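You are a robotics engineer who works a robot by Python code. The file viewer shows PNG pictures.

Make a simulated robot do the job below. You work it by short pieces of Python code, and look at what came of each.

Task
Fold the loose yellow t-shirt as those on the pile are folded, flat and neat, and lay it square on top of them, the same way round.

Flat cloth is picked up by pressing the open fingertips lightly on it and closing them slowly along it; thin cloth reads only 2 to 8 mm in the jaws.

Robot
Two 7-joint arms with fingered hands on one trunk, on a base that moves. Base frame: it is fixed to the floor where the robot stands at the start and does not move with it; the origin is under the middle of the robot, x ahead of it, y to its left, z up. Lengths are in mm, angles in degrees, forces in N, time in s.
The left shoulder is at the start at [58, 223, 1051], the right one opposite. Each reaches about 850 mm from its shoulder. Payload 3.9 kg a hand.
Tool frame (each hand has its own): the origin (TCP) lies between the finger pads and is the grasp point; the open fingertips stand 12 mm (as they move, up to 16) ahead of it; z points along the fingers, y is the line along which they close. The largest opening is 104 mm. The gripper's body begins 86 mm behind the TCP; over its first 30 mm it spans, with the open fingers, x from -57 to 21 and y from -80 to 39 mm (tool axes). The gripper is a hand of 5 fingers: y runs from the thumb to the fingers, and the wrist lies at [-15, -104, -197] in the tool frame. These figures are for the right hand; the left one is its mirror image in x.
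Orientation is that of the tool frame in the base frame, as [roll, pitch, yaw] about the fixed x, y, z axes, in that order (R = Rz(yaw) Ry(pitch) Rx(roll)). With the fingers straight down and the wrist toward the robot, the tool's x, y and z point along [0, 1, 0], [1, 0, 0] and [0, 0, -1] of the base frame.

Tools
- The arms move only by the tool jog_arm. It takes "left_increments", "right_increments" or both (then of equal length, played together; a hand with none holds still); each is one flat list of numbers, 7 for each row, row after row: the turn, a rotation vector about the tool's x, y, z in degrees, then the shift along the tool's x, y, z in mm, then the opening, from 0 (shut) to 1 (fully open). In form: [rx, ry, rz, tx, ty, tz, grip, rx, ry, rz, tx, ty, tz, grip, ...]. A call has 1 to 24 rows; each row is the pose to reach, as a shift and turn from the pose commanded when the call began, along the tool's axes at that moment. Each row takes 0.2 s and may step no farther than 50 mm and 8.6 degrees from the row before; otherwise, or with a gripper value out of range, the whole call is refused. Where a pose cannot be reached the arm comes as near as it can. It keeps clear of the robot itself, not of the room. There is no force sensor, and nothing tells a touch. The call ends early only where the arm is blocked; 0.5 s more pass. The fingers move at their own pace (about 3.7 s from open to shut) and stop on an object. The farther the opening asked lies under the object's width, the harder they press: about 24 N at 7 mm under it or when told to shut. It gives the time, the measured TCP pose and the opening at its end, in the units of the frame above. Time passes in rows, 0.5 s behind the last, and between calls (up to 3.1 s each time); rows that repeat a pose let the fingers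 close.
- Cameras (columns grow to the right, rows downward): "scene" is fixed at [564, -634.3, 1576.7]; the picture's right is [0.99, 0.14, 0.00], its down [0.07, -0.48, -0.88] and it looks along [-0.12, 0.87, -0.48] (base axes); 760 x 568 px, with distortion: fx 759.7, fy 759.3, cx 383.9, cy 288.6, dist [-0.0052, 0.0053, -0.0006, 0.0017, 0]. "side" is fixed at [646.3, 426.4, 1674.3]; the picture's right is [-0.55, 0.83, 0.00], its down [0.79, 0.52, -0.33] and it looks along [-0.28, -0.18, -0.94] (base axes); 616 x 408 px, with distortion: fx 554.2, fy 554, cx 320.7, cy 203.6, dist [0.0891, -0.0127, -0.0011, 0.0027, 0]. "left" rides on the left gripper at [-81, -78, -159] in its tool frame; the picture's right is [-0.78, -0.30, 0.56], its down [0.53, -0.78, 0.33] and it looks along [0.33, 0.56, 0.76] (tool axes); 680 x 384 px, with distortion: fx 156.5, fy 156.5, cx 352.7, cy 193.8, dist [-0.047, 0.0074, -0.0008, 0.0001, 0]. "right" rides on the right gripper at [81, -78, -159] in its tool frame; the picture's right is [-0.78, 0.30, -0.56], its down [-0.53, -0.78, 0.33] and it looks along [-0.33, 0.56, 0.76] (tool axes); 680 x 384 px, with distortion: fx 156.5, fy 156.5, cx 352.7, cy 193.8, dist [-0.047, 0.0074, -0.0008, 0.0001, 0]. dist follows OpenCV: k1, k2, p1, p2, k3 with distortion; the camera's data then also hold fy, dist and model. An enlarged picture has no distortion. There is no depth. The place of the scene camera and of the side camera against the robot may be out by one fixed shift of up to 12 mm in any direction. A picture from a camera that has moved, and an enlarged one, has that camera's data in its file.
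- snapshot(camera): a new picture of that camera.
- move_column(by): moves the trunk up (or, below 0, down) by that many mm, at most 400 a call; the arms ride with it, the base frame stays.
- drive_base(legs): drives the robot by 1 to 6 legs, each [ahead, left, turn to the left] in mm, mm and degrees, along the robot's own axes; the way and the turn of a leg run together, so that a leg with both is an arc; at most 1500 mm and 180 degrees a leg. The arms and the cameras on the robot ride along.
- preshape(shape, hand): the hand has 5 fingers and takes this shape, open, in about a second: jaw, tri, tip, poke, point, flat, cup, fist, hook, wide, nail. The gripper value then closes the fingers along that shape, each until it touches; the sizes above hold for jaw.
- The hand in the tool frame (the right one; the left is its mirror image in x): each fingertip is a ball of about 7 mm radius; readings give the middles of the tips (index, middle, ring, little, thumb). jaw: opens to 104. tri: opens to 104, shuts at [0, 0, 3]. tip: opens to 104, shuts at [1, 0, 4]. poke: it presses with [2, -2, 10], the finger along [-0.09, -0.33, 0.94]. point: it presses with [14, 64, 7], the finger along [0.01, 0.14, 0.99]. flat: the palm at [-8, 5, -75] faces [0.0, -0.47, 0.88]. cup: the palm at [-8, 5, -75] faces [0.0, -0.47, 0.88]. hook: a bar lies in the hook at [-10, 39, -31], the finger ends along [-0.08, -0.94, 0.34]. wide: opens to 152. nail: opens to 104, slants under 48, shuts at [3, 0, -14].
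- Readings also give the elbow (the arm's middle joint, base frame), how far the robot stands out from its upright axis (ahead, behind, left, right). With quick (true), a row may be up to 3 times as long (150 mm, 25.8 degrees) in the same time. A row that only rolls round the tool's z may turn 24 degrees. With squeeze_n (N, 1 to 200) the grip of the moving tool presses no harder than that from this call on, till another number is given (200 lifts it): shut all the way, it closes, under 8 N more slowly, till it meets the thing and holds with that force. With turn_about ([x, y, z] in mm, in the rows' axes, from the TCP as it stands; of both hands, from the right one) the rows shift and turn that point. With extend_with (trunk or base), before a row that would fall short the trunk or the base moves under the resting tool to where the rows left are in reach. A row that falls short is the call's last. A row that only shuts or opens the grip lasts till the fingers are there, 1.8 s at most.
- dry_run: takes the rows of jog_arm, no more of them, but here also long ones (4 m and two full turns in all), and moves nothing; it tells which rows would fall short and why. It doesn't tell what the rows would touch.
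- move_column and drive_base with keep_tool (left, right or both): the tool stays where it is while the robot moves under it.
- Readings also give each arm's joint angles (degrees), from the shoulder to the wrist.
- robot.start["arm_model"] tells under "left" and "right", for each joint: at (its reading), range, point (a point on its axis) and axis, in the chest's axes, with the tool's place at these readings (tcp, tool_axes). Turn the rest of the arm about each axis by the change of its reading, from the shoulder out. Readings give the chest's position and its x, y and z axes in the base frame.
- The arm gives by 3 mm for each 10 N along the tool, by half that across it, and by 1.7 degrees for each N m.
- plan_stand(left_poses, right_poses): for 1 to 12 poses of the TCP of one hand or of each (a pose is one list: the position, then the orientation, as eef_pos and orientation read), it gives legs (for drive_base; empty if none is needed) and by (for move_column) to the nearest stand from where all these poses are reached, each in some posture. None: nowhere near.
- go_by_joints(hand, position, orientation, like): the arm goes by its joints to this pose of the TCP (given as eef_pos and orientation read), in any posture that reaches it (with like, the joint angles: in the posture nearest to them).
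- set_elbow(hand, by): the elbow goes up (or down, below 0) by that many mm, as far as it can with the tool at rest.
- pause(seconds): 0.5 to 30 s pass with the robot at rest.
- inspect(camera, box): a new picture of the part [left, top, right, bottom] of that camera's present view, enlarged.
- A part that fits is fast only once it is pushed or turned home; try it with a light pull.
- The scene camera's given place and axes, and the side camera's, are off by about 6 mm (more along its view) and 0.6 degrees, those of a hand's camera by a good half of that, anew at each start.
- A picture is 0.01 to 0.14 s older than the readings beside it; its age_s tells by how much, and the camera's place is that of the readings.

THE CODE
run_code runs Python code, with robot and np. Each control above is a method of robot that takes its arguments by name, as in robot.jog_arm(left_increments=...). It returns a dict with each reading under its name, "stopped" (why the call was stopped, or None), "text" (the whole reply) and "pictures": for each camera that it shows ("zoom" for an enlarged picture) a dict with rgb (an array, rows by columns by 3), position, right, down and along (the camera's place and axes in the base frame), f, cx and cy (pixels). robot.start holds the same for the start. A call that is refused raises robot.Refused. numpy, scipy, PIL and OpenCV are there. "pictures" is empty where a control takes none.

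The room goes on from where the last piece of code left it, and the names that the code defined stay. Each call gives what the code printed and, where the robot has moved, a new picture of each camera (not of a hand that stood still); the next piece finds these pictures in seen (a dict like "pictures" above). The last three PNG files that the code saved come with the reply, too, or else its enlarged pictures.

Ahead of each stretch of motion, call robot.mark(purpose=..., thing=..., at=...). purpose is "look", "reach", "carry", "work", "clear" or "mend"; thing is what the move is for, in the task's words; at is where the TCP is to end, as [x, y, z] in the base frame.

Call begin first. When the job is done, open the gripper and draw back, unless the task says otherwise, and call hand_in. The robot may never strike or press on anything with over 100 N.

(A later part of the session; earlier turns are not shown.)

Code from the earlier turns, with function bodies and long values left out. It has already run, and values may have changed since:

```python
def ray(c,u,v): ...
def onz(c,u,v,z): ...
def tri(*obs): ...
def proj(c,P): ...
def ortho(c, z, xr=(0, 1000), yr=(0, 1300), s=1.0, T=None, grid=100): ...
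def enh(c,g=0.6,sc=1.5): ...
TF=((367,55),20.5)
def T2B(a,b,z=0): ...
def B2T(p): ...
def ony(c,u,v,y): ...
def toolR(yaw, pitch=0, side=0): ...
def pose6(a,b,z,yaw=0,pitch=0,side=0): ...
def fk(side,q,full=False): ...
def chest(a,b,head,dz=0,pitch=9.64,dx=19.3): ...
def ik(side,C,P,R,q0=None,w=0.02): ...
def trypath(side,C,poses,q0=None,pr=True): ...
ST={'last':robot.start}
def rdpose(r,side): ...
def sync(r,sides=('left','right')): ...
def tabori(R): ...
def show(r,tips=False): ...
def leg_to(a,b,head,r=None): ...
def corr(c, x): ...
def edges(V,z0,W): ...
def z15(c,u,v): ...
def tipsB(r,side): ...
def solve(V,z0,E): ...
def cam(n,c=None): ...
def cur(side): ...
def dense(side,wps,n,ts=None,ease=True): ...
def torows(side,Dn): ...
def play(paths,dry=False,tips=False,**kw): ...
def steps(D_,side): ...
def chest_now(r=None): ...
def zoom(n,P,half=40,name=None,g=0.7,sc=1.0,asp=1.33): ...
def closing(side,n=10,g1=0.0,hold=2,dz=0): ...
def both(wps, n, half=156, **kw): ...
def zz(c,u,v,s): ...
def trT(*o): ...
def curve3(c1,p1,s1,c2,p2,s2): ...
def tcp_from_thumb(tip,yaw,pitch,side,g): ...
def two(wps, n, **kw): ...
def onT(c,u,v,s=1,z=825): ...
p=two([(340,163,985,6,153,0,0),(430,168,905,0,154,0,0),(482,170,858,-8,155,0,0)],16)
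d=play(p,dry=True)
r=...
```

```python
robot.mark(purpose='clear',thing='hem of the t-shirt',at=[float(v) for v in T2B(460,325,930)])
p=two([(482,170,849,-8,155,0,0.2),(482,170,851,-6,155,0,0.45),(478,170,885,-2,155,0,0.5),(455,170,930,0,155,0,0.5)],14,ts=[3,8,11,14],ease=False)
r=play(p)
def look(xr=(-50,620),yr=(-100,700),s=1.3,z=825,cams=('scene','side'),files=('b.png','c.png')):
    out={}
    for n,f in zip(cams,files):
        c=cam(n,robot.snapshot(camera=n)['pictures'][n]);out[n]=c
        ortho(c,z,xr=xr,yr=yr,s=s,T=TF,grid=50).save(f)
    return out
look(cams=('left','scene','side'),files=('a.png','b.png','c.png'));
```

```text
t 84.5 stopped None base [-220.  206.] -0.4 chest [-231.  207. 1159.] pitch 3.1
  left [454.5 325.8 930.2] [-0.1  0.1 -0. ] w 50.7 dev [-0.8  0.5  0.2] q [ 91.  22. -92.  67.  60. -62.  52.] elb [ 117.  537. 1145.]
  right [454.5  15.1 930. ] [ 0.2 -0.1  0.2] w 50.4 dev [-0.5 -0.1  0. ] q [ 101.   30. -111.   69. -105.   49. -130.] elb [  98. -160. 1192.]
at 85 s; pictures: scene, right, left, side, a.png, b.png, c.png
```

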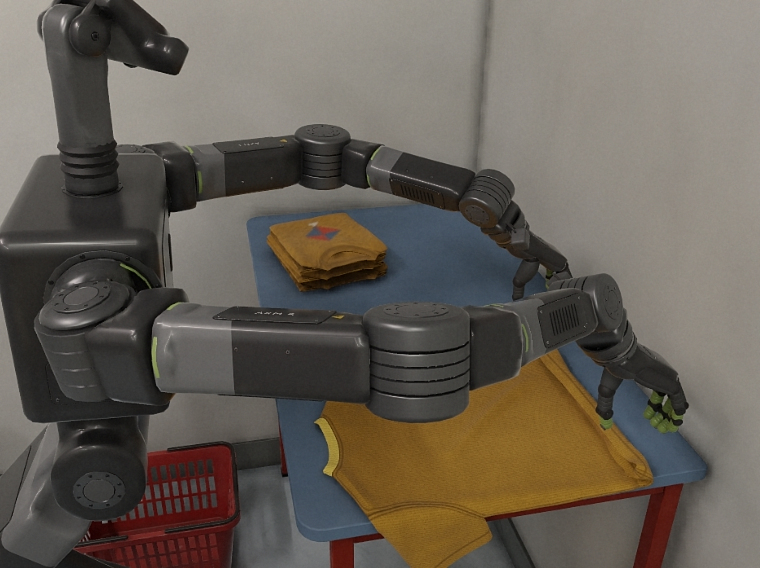

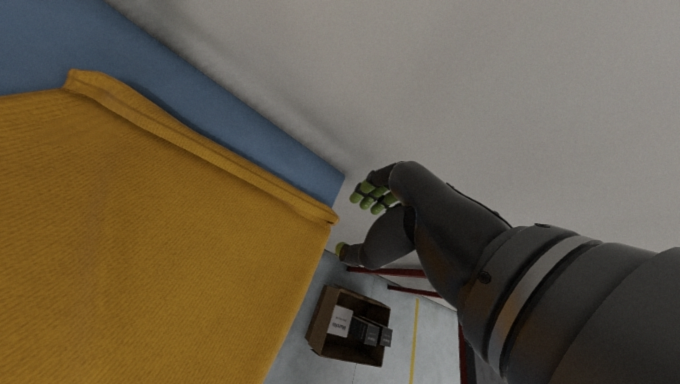

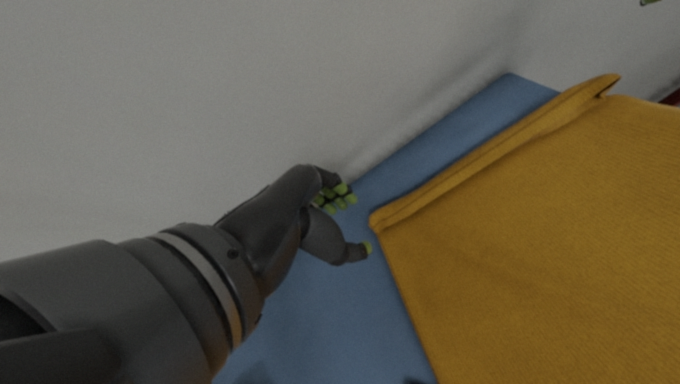

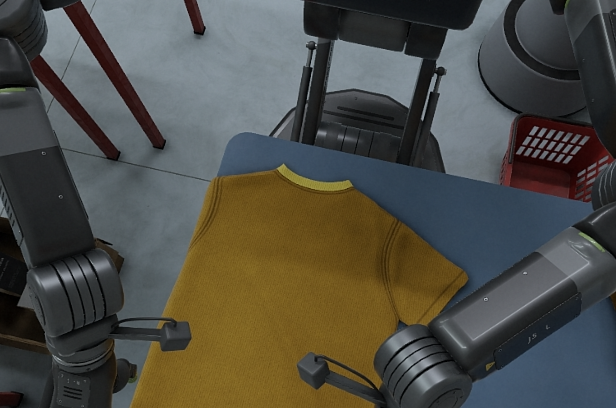

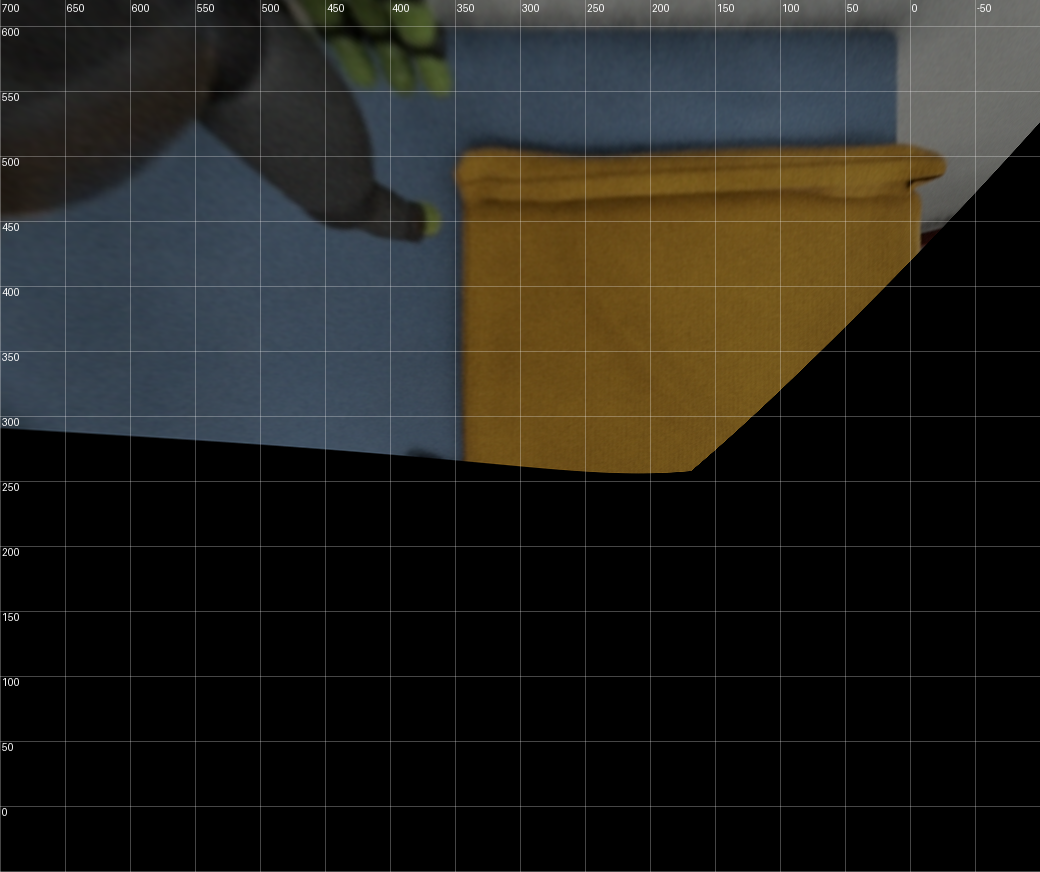

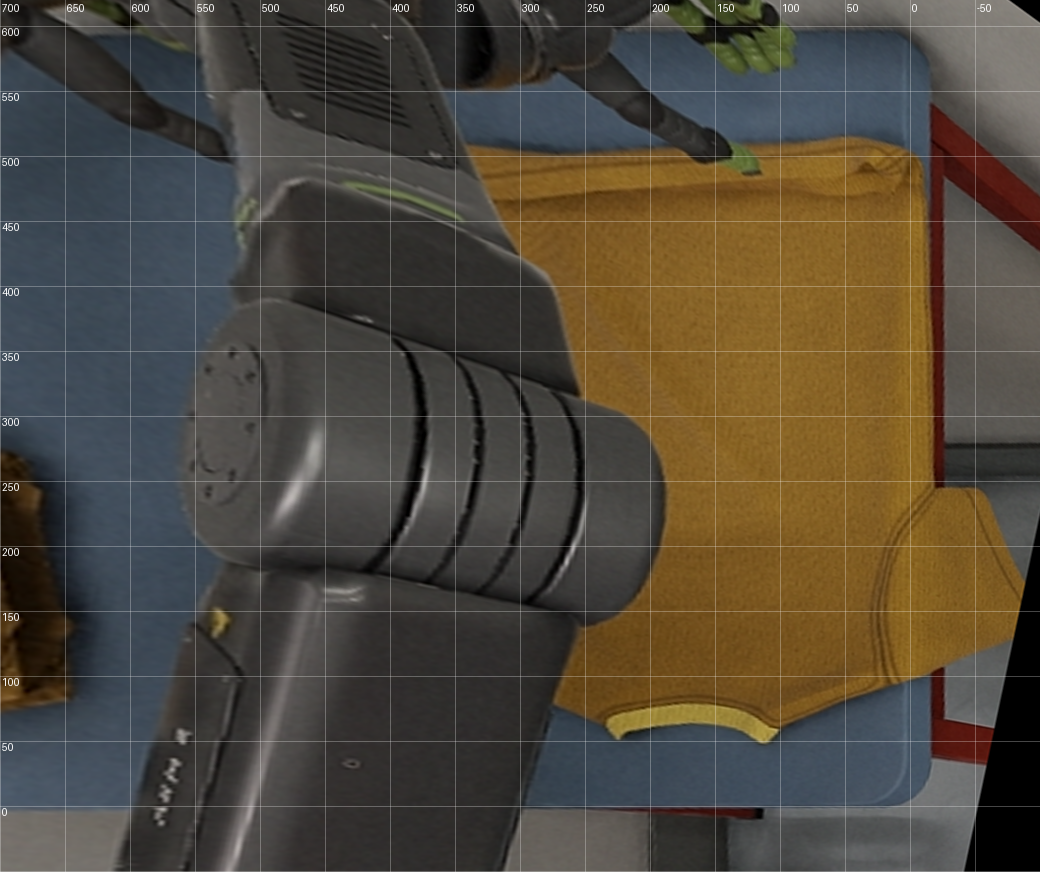

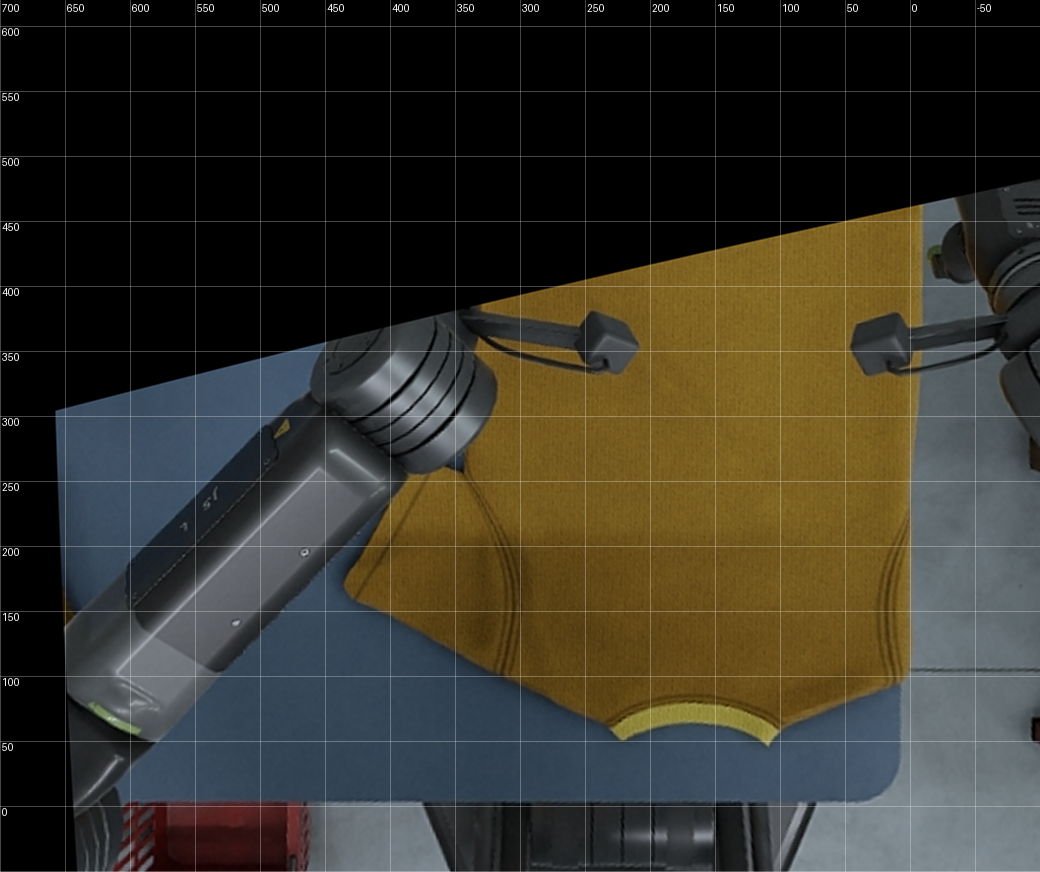

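```python
ZA=zoom('scene',T2B(485,60,835),60,'a.png',0.7,1.3);ZB=zoom('left',T2B(485,270,835),60,'b.png',0.6,1.5);ZC=zoom('right',T2B(485,90,835),70,'c.png',0.6,1.5)
```

```text
at 85 s; pictures: a.png, b.png, c.png
```

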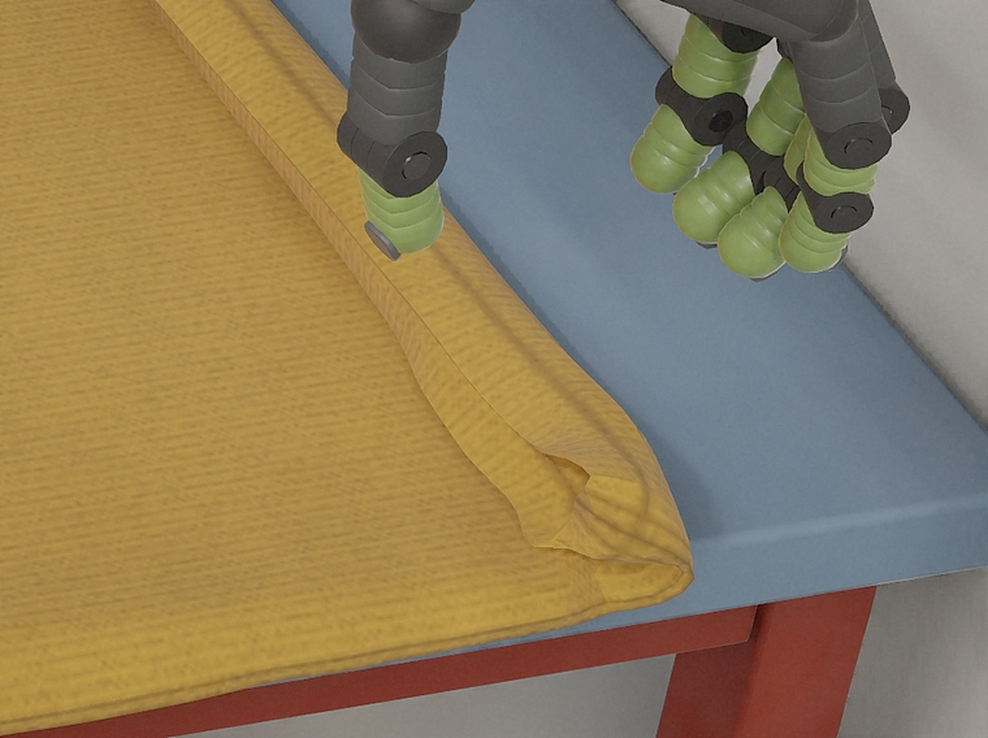

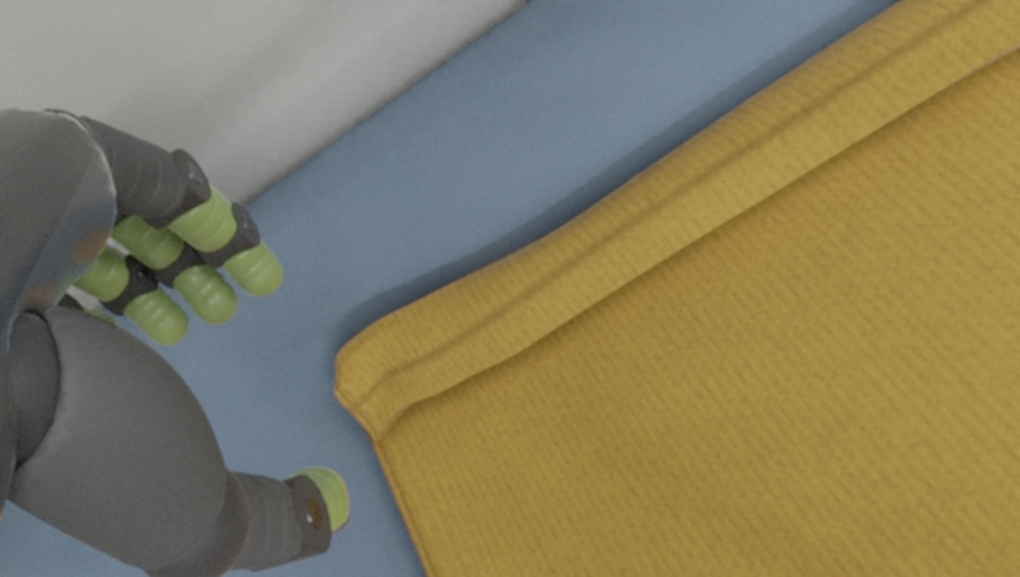

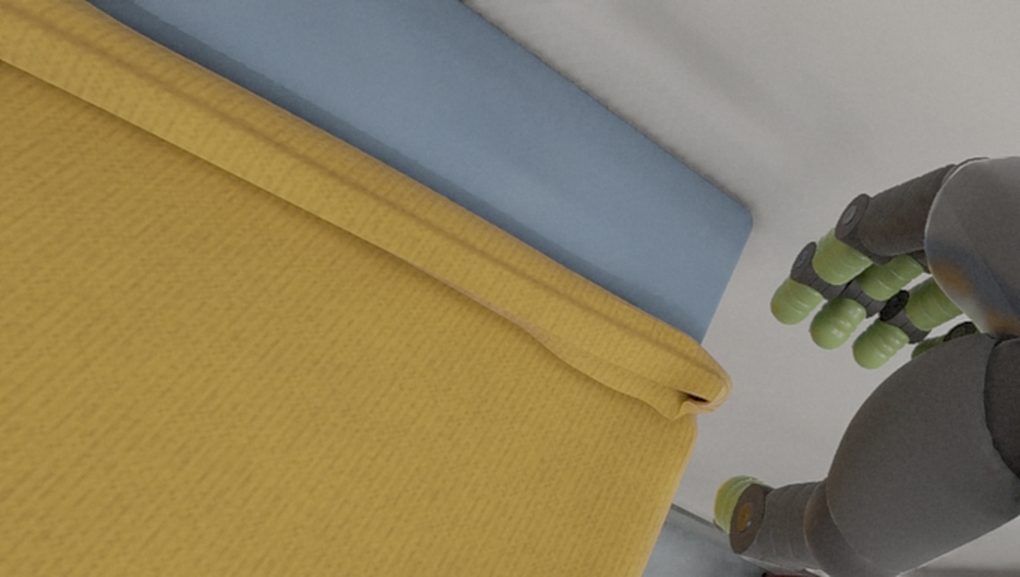

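```python
def spread_pose(ta,tb,tz,g,yaw=0,dh=4.3):
    sep=g*104+15;return tcp_from_thumb((ta,tb,tz),yaw,np.degrees(np.arcsin(dh/sep)),0,g)
robot.mark(purpose='mend',thing='turned-back hem of the t-shirt',at=[float(v) for v in T2B(457,285,833)])
p={'left':dense('left',[spread_pose(435,287,865,0.25),spread_pose(436,285,829.5,0.25)],9),'right':dense('right',[spread_pose(440,60,865,0.25),spread_pose(441,63,829.5,0.25)],9)}
d=play(p,dry=True)
if 'every row is in reach' in d['text']:
    r=play(p,tips=True)
    ZA=zoom('scene',T2B(470,60,835),45,'a.png',0.7,1.2);ZB=zoom('left',T2B(470,280,835),45,'b.png',0.6,1.3);ZC=zoom('right',T2B(470,70,835),45,'c.png',0.6,1.3)
```

```text
every row is in reach
left fingertips at the last pose, as now bent (base frame): [[727.0, 487.0, 834.0], [722.0, 504.0, 834.0], [716.0, 518.0, 838.0], [711.0, 534.0, 850.0], [663.0, 470.0, 828.0]]
right fingertips at the last pose, as now bent (base frame): [[805.0, 293.0, 834.0], [812.0, 277.0, 834.0], [817.0, 261.0, 837.0], [823.0, 247.0, 850.0], [746.0, 264.0, 828.0]]
t 86.8 stopped None base [-220.  206.] -0.4 chest [-231.  207. 1159.] pitch 3.1
  left [455.8 284.6 836.8] [-0.1  6.1 -0.1] w 25.5 dev [-0.1 -0.5  2.2] q [ 82.  17. -96.  64.  44. -52.  67.] elb [ 119.  507. 1093.]
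    tips [[-6.1, 21.1, 4.1], [10.9, 21.4, 3.8], [27.7, 21.4, -0.2], [43.5, 23.4, -12.0], [-0.8, -19.9, 3.1]]
  right [460.8  63.4 835.7] [ 0.2  6.  -0.1] w 26.3 dev [-0.4  0.3  1.1] q [  92.   22. -116.   66. -125.   40. -109.] elb [ 116. -123. 1144.]
    tips [[6.2, 20.1, 4.2], [-11.0, 20.0, 3.9], [-28.2, 21.3, 0.8], [-43.4, 23.3, -11.5], [0.0, -20.7, 2.1]]
at 87 s; pictures: scene, right, left, side, a.png, b.png, c.png
```

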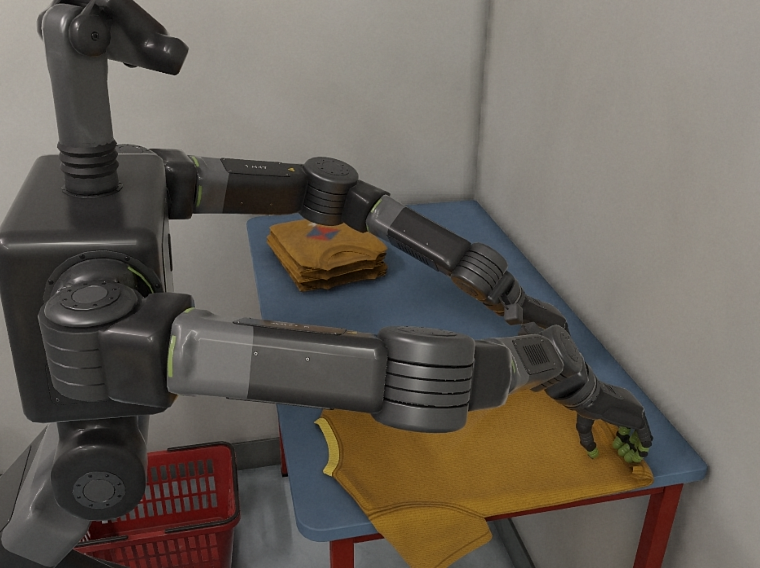

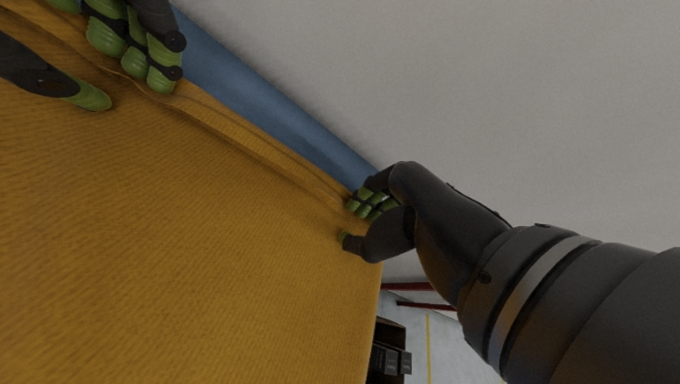

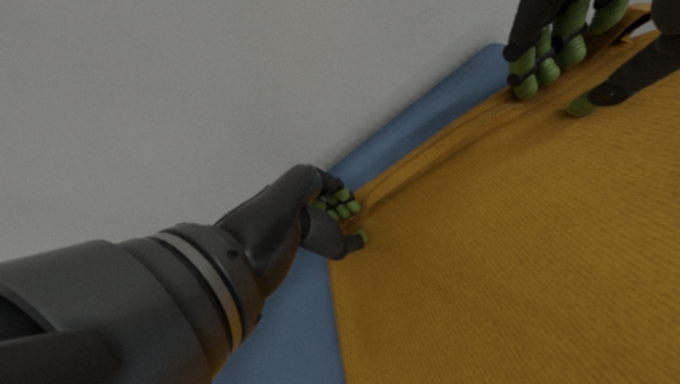

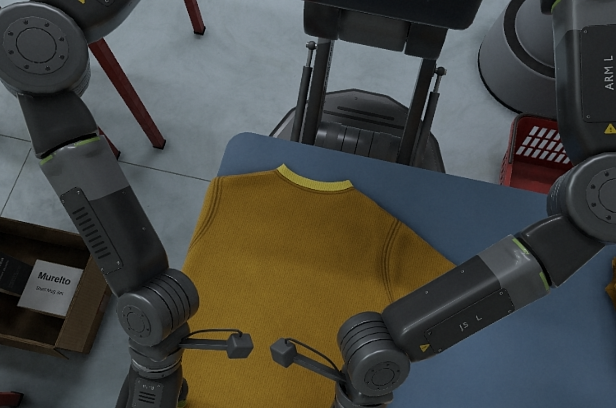

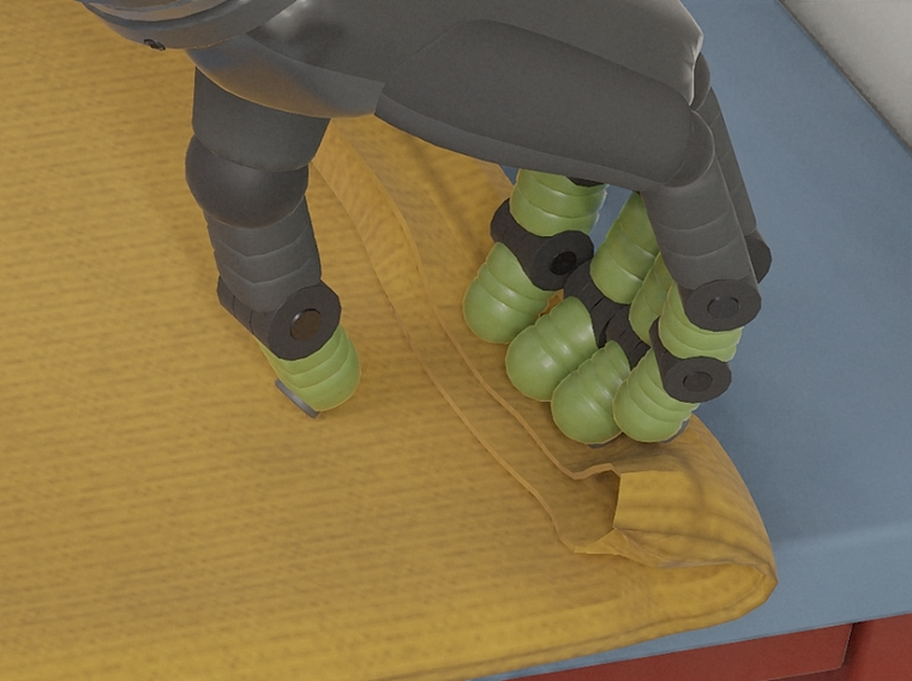

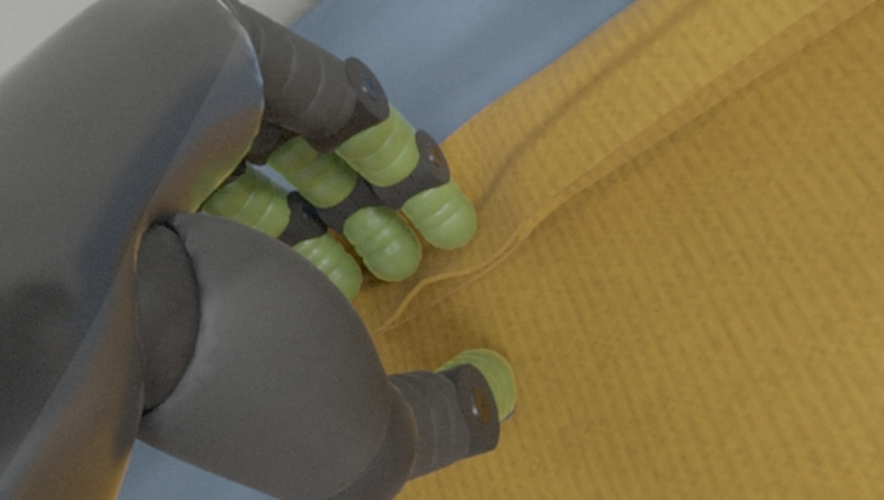

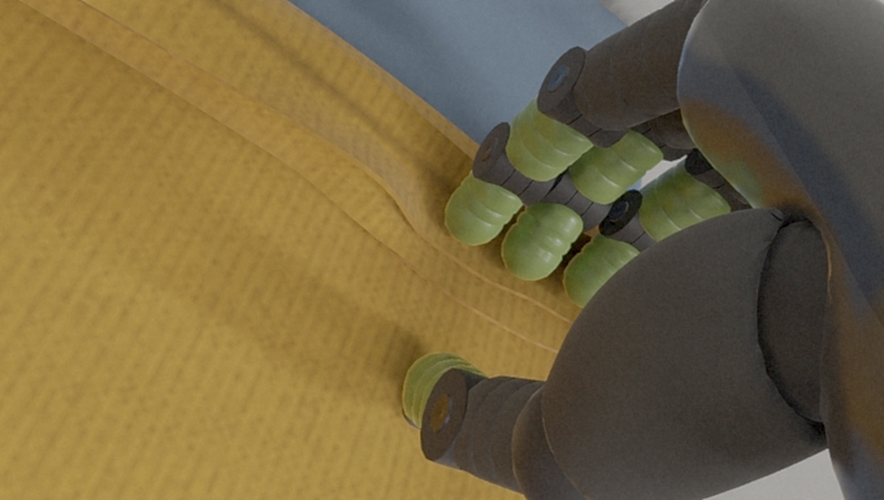

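```python
gs=np.linspace(0.25,0.88,17)[1:]
p={'left':np.array([spread_pose(436,285,829.5,g,dh=4.0) for g in gs]),'right':np.array([spread_pose(441,63,829.2,g,dh=4.0) for g in gs])}
d=play(p,dry=True)
if 'every row is in reach' in d['text']:
    r=play(p,tips=True)
    ZA=zoom('scene',T2B(500,80,835),60,'a.png',0.7,1.2);ZB=zoom('left',T2B(500,250,835),70,'b.png',0.6,1.3);ZC=zoom('right',T2B(500,90,835),70,'c.png',0.6,1.3)
```

```text
every row is in reach
left fingertips at the last pose, as now bent (base frame): [[746.0, 495.0, 831.0], [741.0, 511.0, 831.0], [735.0, 526.0, 835.0], [731.0, 541.0, 847.0], [707.0, 486.0, 831.0]]
right fingertips at the last pose, as now bent (base frame): [[824.0, 300.0, 831.0], [830.0, 284.0, 831.0], [837.0, 269.0, 834.0], [844.0, 255.0, 847.0], [788.0, 280.0, 830.0]]
t 90.6 stopped None base [-220.  206.] -0.4 chest [-230.  207. 1159.] pitch 3.1
  left [489.1 285.2 835.2] [-0.2  2.1 -0.2] w 92.7 dev [-0.   0.2  0.7] q [ 81.   9. -93.  46.  55. -50.  51.] elb [ 127.  464. 1091.]
    tips [[-5.8, 53.4, 4.2], [11.9, 51.2, 4.0], [27.2, 54.0, 0.3], [43.1, 52.7, -17.9], [-1.9, -55.6, 3.1]]
  right [493.9  63.7 834.4] [0.2 2.1 0.2] w 94.1 dev [-0.5  0.5  0.2] q [  89.   15. -112.   49. -108.   39. -130.] elb [ 125.  -85. 1129.]
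    tips [[6.7, 52.7, 4.3], [-11.5, 52.6, 3.7], [-27.9, 52.6, 0.5], [-42.3, 49.6, -14.9], [0.5, -55.9, 3.2]]
at 91 s; pictures: scene, right, left, side, a.png, b.png, c.png
```

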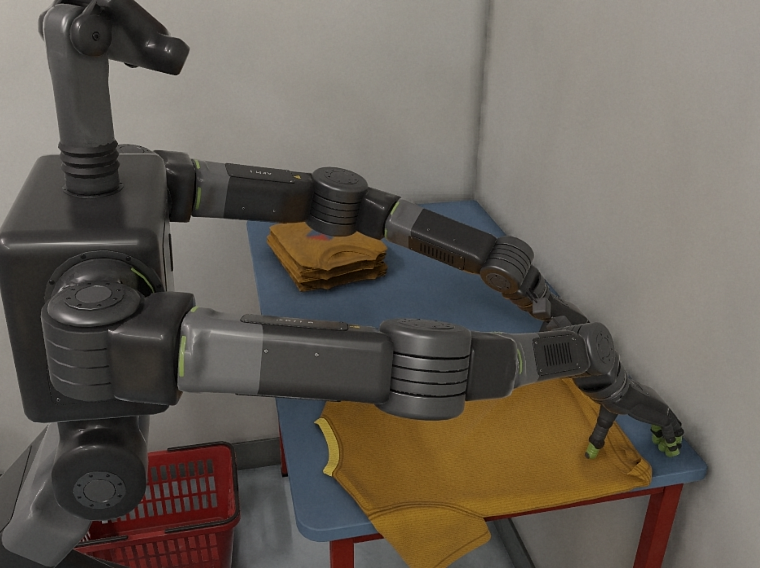

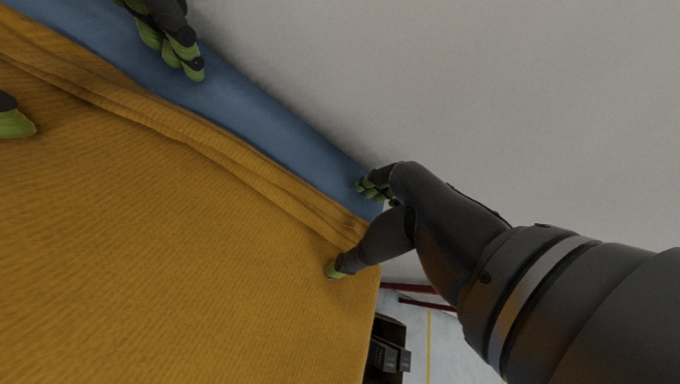

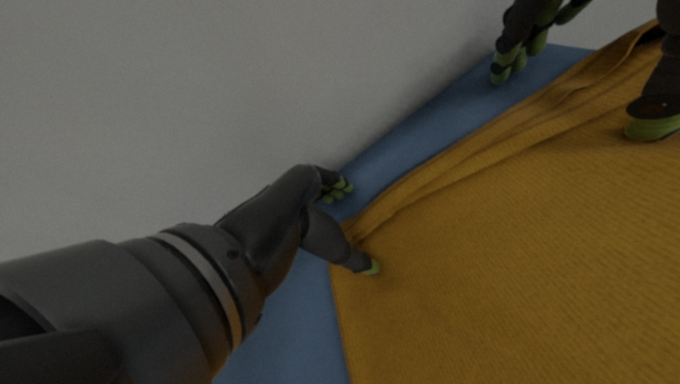

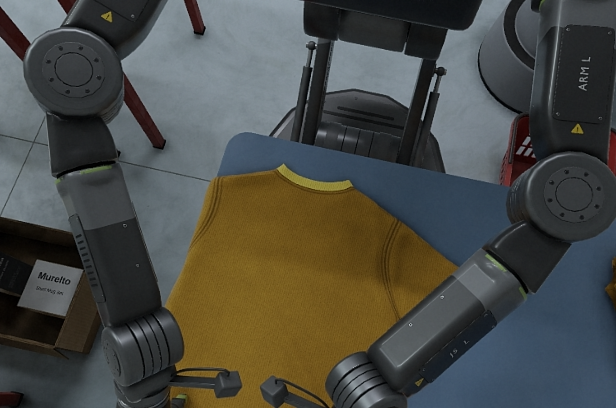

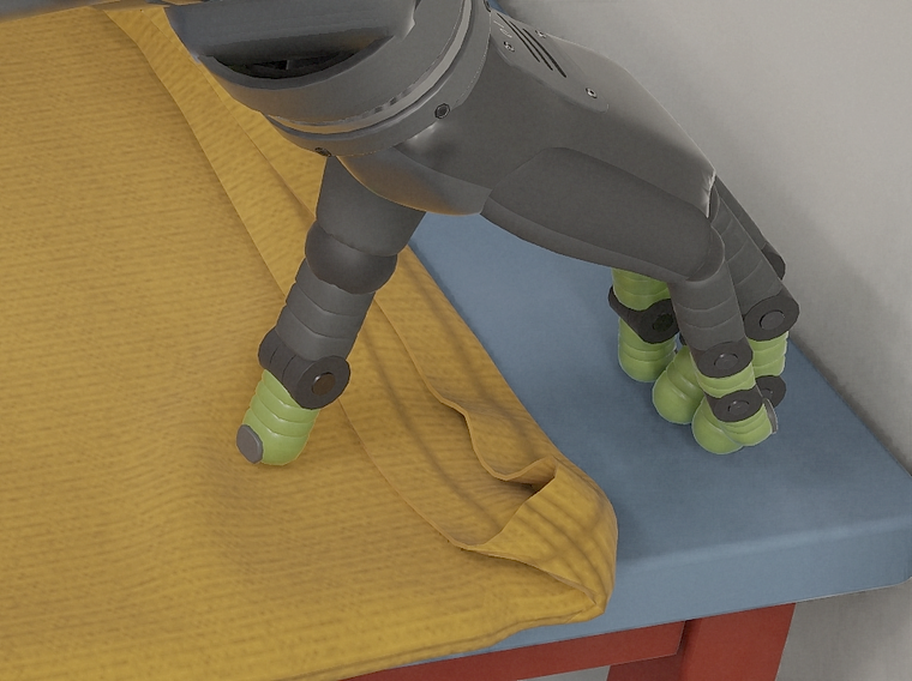

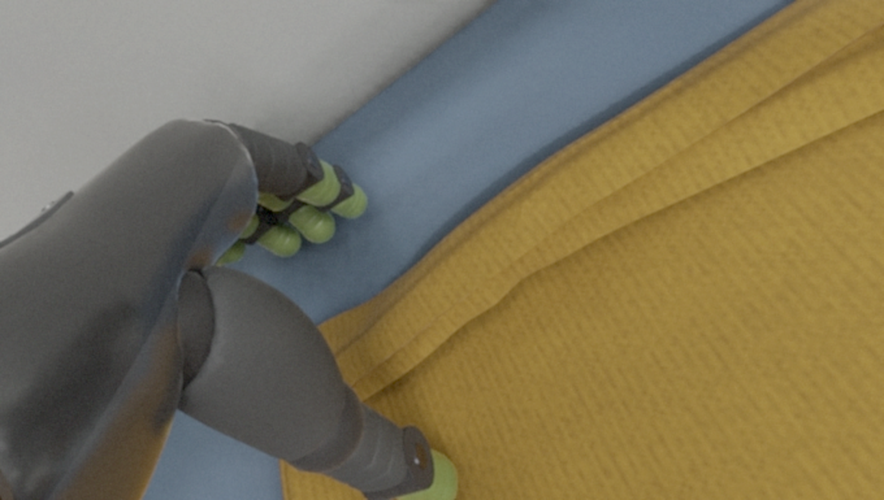

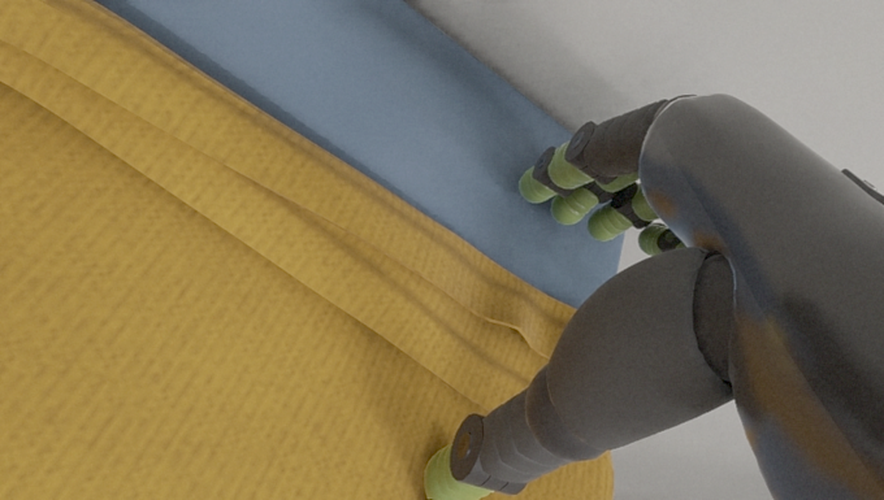

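```python
def handpts(side,w):
    g=w[6]*104/2+7.5;s=1 if side=='right' else -1
    P={'index':(6,g,4),'middle':(-11,g,4),'ring':(-28,g,0),'little':(-43,g+2,-12),'thumb':(0,-g,3),'midDIP':(-11,g+15,-10),'litPIP':(-48,g+12,-35),'midPIP':(-11,g*0.6+32,-38),'thumbIP':(0,-g*0.7-18,-17),'thumbMP':(0,-g*0.3-36,-50),'cam':(81,-78,-159),'wrist':(-15,-104,-197)}
    R=toolR(*w[3:6]);T=T2B(*w[:3])
    return {k:B2T(T+R@(np.array(v)*[s,1,1])).round() for k,v in P.items()}
for o in [(75,30,-30),(80,25,-30),(70,25,-35)]:
    w=tcp_from_thumb((538,45,830),*o,0.5);print(o,np.round(w[:3]),{k:tuple(v) for k,v in handpts('right',w).items()})
    C=chest(-165,290,15,103,3,-12)
    q=trypath('right',C,[tuple(tcp_from_thumb(t,*o,0.5)[:6]) for t in [(455,45,830),(538,45,830),(510,330,834)]],ST['last']['right_joint angles'],pr=False)
    for t in [(455,45,830),(538,45,830),(510,330,834)]:
        ww=tcp_from_thumb(t,*o,0.5);q,e,er,pts=ik('right',C,T2B(*ww[:3]),toolR(*o),q);print('   ',round(e),q.round(),B2T(pts[3]).round())
trypath('left',C,[(200,150,835,-75,0,0)],ST['last']['left_joint angles'])
print(handpts('left',(200,150,835,-75,0,0,0.88)))
ortho(cam('right',robot.snapshot(camera='right')['pictures']['right']),828,xr=(400,600),yr=(-30,370),s=3,T=TF,grid=50).save('a.png')
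ortho(ZA,828,xr=(400,600),yr=(-30,370),s=3,T=TF,grid=50).save('b.png')
```

```text
(75, 30, -30) [544.  72. 849.] {'index': (np.float64(549.0), np.float64(104.0), np.float64(860.0)), 'middle': (np.float64(562.0), np.float64(96.0), np.float64(868.0)), 'ring': (np.float64(573.0), np.float64(87.0), np.float64(878.0)), 'little': (np.float64(578.0), np.float64(78.0), np.float64(894.0)), 'thumb': (np.float64(538.0), np.float64(45.0), np.float64(830.0)), 'midDIP': (np.float64(557.0), np.float64(105.0), np.float64(886.0)), 'litPIP': (np.float64(570.0), np.float64(78.0), np.float64(919.0)), 'midPIP': (np.float64(541.0), np.float64(100.0), np.float64(908.0)), 'thumbIP': (np.float64(524.0), np.float64(33.0), np.float64(841.0)), 'thumbMP': (np.float64(504.0), np.float64(19.0), np.float64(863.0)), 'cam': (np.float64(369.0), np.float64(-1.0), np.float64(894.0)), 'wrist': (np.float64(415.0), np.float64(-79.0), np.float64(951.0))}
    0 [  61.   73.  -87.   86. -162.  -22. -151.] [  92. -193. 1098.]
    0 [  73.   60.  -99.   62. -164.  -32. -143.] [ 154. -141. 1093.]
    0 [  66.   36.  -83.   75. -164.    6. -151.] [ 205.  -24. 1035.]
(80, 25, -30) [542.  74. 847.] {'index': (np.float64(544.0), np.float64(107.0), np.float64(855.0)), 'middle': (np.float64(558.0), np.float64(101.0), np.float64(863.0)), 'ring': (np.float64(570.0), np.float64(94.0), np.float64(873.0)), 'little': (np.float64(576.0), np.float64(87.0), np.float64(890.0)), 'thumb': (np.float64(538.0), np.float64(45.0), np.float64(830.0)), 'midDIP': (np.float64(553.0), np.float64(111.0), np.float64(880.0)), 'litPIP': (np.float64(568.0), np.float64(88.0), np.float64(915.0)), 'midPIP': (np.float64(538.0), np.float64(106.0), np.float64(903.0)), 'thumbIP': (np.float64(526.0), np.float64(32.0), np.float64(842.0)), 'thumbMP': (np.float64(507.0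), np.float64(19.0), np.float64(866.0)), 'cam': (np.float64(375.0), np.float64(-10.0), np.float64(902.0)), 'wrist': (np.float64(428.0), np.float64(-78.0), np.float64(964.0))}
    0 [  80.   72. -110.   84. -164.  -25. -149.] [ 111. -185. 1124.]
    0 [  82.   57. -113.   60. -164.  -36. -141.] [ 169. -129. 1114.]
    0 [  78.   34. -100.   72. -164.    1. -142.] [ 225.  -13. 1081.]
(70, 25, -35) [546.  73. 846.] {'index': (np.float64(555.0), np.float64(105.0), np.float64(854.0)), 'middle': (np.float64(567.0), np.float64(97.0), np.float64(863.0)), 'ring': (np.float64(576.0), np.float64(87.0), np.float64(875.0)), 'little': (np.float64(579.0), np.float64(80.0), np.float64(893.0)), 'thumb': (np.float64(538.0), np.float64(45.0), np.float64(830.0)), 'midDIP': (np.float64(562.0), np.float64(108.0), np.float64(880.0)), 'litPIP': (np.float64(570.0), np.float64(83.0), np.float64(917.0)), 'midPIP': (np.float64(545.0), np.float64(107.0), np.float64(902.0)), 'thumbIP': (np.float64(522.0), np.float64(36.0), np.float64(841.0)), 'thumbMP': (np.float64(499.0), np.float64(27.0), np.float64(864.0)), 'cam': (np.float64(362.0), np.float64(27.0), np.float64(889.0)), 'wrist': (np.float64(395.0), np.float64(-48.0), np.float64(956.0))}
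    0 [  46.   73.  -69.   94. -158.   -5. -162.] [  78. -197. 1080.]
    0 [  69.   62.  -92.   72. -164.  -15. -149.] [ 142. -152. 1088.]
    0 [  56.   31.  -67.   78. -164.   22. -167.] [189.  -7. 991.]
left (200, 150, 835, -75, 0, 0) err 0 0 [ 79.  -5. -99.  89.  71. -46.   8.] elb [ 120.  547. 1077.] wr [ 187.  255. 1032.]
{'index': array([208.,  97., 831.]), 'middle': array([224., 101., 831.]), 'ring': array([241., 106., 835.]), 'little': array([256., 108., 847.]), 'thumb': array([186., 201., 832.]), 'midDIP': array([228.,  87., 845.]), 'litPIP': array([263.,  99., 870.]), 'midPIP': array([227.,  91., 873.]), 'thumbIP': array([186., 203., 852.]), 'thumbMP': array([187., 200., 885.]), 'cam': array([102., 204., 994.]), 'wrist': array([ 188.,  254., 1032.])}
at 91 s; pictures: a.png, b.png
```

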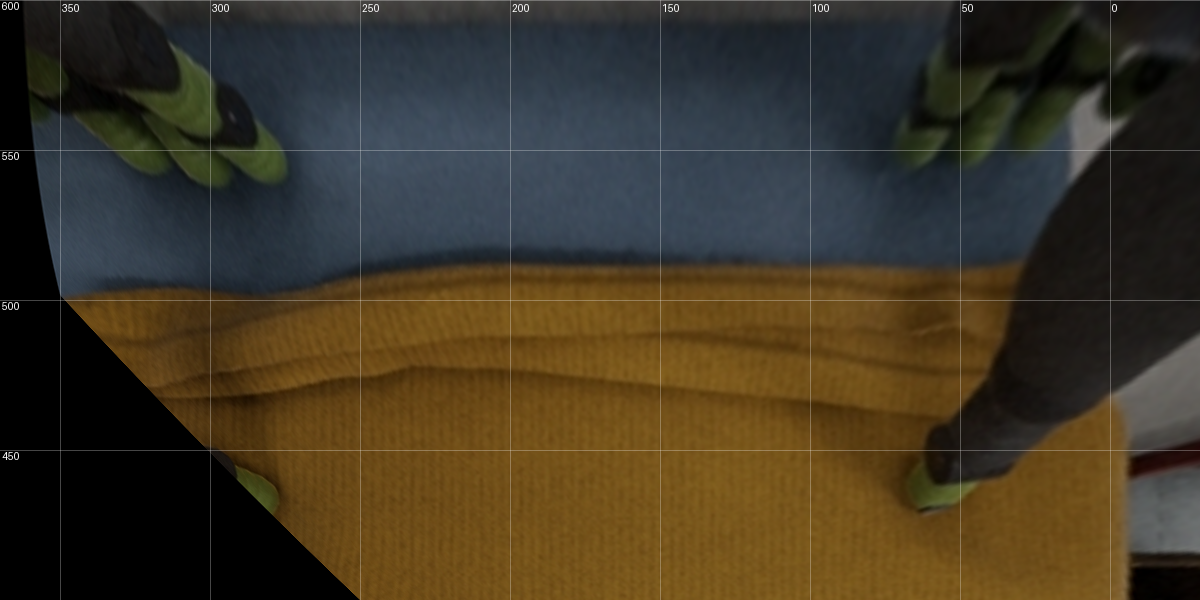

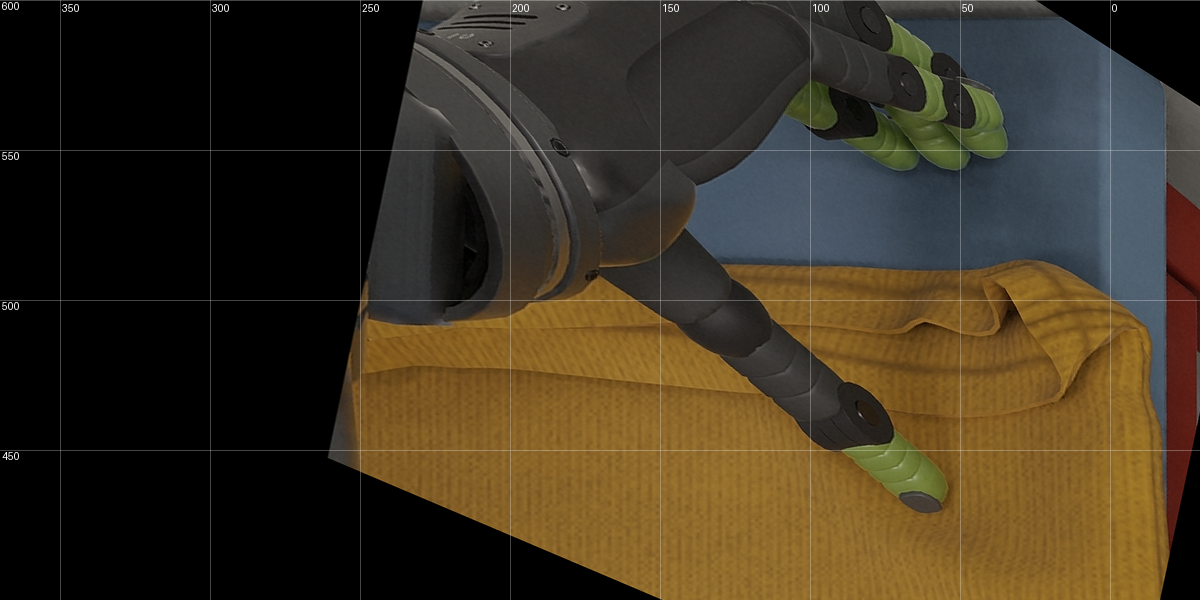

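```python
robot.mark(purpose='mend',thing='turned-back hem of the t-shirt',at=[float(v) for v in T2B(340,45,870)])
p={'left':dense('left',[(480,287,875,0,2,0,0.88),(330,260,915,-35,0,0,0.88),(185,165,870,-75,0,0,0.88),(180,160,833,-75,0,0,0.88)],20),
   'right':dense('right',[(485,63,875,0,0,0,0.9),(400,40,900,4,-4,0,1.0),(340,20,880,8,-8,0,1.0)],20)}
print(steps(p['left'],'left'))
d=play(p,dry=True)
if 'every row is in reach' in d['text']:
    r=play(p,tips=True)
    r=robot.preshape(shape='flat',hand='right');show(r,True);print(B2T(tipsB(r,'right').T[:2]).T.round(),tipsB(r,'right')[:,2].round())
```

```text
(np.float64(29.6), np.float64(7.4))
every row is in reach
left fingertips at the last pose, as now bent (base frame): [[505.0, 221.0, 829.0], [519.0, 232.0, 829.0], [534.0, 240.0, 832.0], [545.0, 250.0, 850.0], [447.0, 312.0, 830.0]]
right fingertips at the last pose, as now bent (base frame): [[721.0, 223.0, 869.0], [729.0, 208.0, 869.0], [738.0, 194.0, 872.0], [743.0, 180.0, 888.0], [629.0, 166.0, 885.0]]
t 95.3 stopped None base [-220.  206.] -0.4 chest [-232.  207. 1159.] pitch 3.0
  left [179.9 159.8 833.9] [-75.    0.2   0.1] w 89.9 dev [-0.1 -0.2  0.9] q [ 81.  26. -99. 105.  70. -43.  10.] elb [ 102.  556. 1092.]
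    tips [[-5.8, 53.4, 4.2], [11.9, 51.2, 4.0], [27.2, 54.0, 0.3], [43.1, 52.7, -17.9], [0.4, -52.5, 3.3]]
  right [339.4  19.8 880.2] [ 8.2 -8.2  0.2] w 96.6 dev [-0.5 -0.4  0.2] q [ 102.   40. -116.   93. -108.   50. -126.] elb [  67. -212. 1192.]
    tips [[6.3, 58.4, 3.2], [-12.4, 59.2, 4.1], [-27.9, 58.7, 0.3], [-42.7, 58.4, -19.3], [0.1, -59.5, 2.1]]
t 96.2 stopped None base [-220.  206.] -0.4 chest [-232.  207. 1159.] pitch 3.0
  left [179.9 160.  834.2] [-74.9   0.4   0.1] w 89.9 dev [-0.1 -0.   1.2] q [ 81.  26. -99. 106.  70. -42.  10.] elb [ 102.  556. 1092.]
    tips [[-5.8, 53.4, 4.2], [10.8, 53.4, 4.5], [27.2, 54.0, 0.3], [43.1, 52.7, -17.9], [-0.6, -52.5, 2.0]]
  right [339.4  20.  880.2] [ 8.2 -8.2  0.2] w 0.0 dev [-0.6 -0.2  0.2] q [ 102.   40. -116.   93. -108.   50. -126.] elb [  67. -212. 1192.]
    tips [[11.3, 91.2, -18.2], [-11.0, 103.6, -17.9], [-32.3, 92.7, -19.3], [-55.1, 73.1, -33.8], [46.1, 52.9, -46.3]]
[[430.  44.]
 [445.  24.]
 [438.   1.]
 [424. -24.]
 [391.  74.]] [885. 883. 886. 903. 919.]
at 96 s; pictures: scene, right, left, side
```

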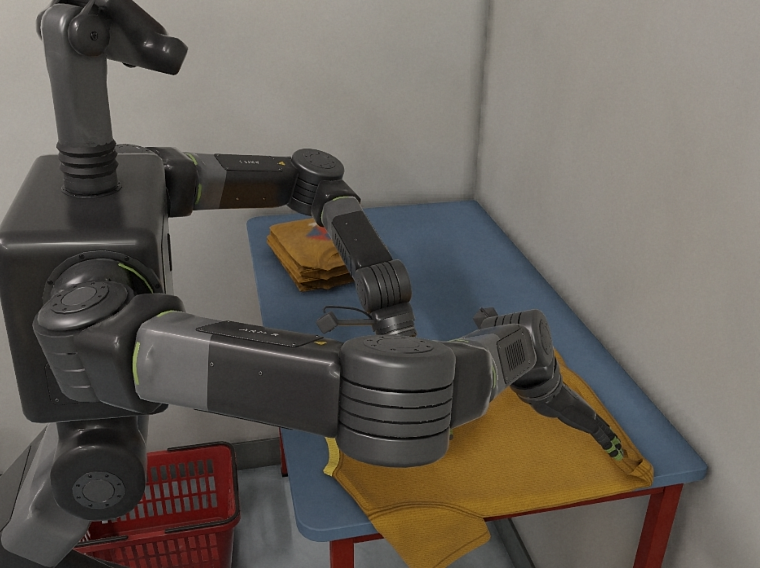

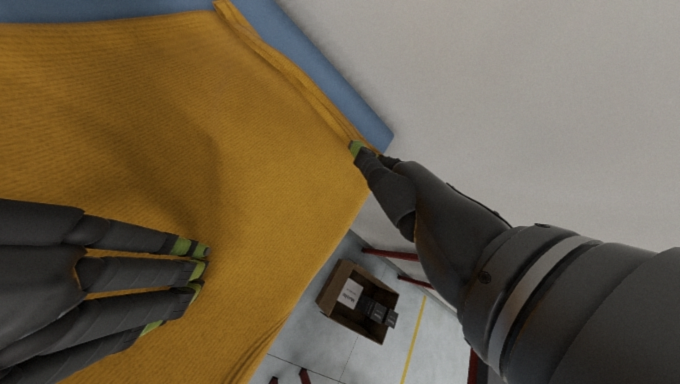

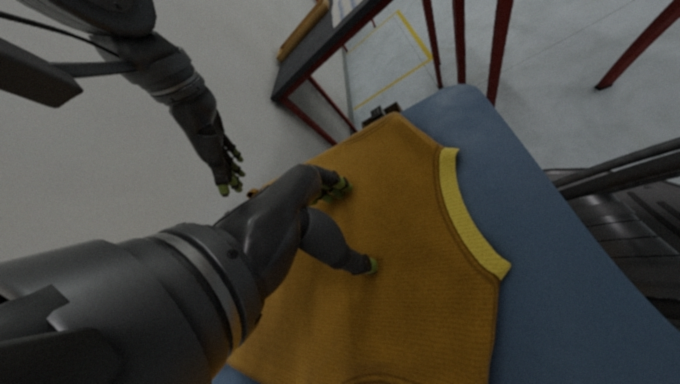

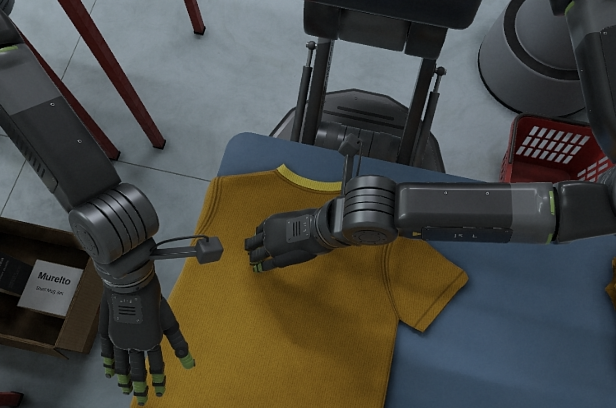

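```python
MT=np.array([-11,103.6,-17.9])
def flatp(tip,yaw=5,pitch=-3,side=0):
    R=toolR(yaw,pitch,side);return list(B2T(T2B(*tip)-R@MT))+[yaw,pitch,side,1.0]
pr=dense('right',[flatp((445,50,845)),flatp((450,50,830.3))],5)
pr=np.vstack([pr]+[flatp((a,50,830.3)) for a in np.linspace(455,505,8)])
pl=dense('left',[(180,160,832,-75,0,0,0.88)],len(pr))
d=play({'left':pl,'right':pr},dry=True)
if 'every row is in reach' in d['text']:
    r=play({'left':pl,'right':pr},tips=True);print(B2T(tipsB(r,'right').T[:2]).T.round(),tipsB(r,'right')[:,2].round(1))
    ZA=zoom('scene',T2B(500,70,835),55,'a.png',0.7,1.3);ZC=zoom('right',T2B(500,120,835),60,'c.png',0.6,1.3)
```

```text
every row is in reach
left fingertips at the last pose, as now bent (base frame): [[505.0, 221.0, 828.0], [519.0, 231.0, 828.0], [534.0, 240.0, 831.0], [545.0, 250.0, 849.0], [449.0, 311.0, 830.0]]
right fingertips at the last pose, as now bent (base frame): [[801.0, 294.0, 831.0], [823.0, 279.0, 829.0], [822.0, 256.0, 832.0], [814.0, 227.0, 847.0], [754.0, 311.0, 861.0]]
t 99.2 stopped None base [-220.  206.] -0.4 chest [-231.  207. 1159.] pitch 3.0
  left [180.1 159.5 833.9] [-75.    0.2   0.1] w 89.3 dev [ 0.2 -0.4  1.9] q [ 81.  26. -99. 105.  70. -43.  10.] elb [ 103.  556. 1092.]
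    tips [[-6.7, 50.3, 3.3], [11.4, 51.1, 3.9], [28.0, 46.2, 1.1], [42.9, 46.7, -14.2], [0.1, -51.6, 3.9]]
  right [399.8  52.3 817.7] [ 5.2 -3.1  0.1] w 0.0 dev [-0.3  0.3 -0.1] q [  92.   29. -115.   76. -117.   43. -119.] elb [ 102. -157. 1147.]
    tips [[11.1, 92.8, -21.0], [-11.0, 105.8, -20.5], [-32.0, 96.8, -24.0], [-55.1, 76.6, -35.5], [41.1, 55.7, -46.9]]
[[492.  72.]
 [507.  51.]
 [500.  29.]
 [483.   4.]
 [454.  98.]] [833.7 832.4 836.4 848.9 861.6]
at 100 s; pictures: scene, right, side, a.png, c.png
```

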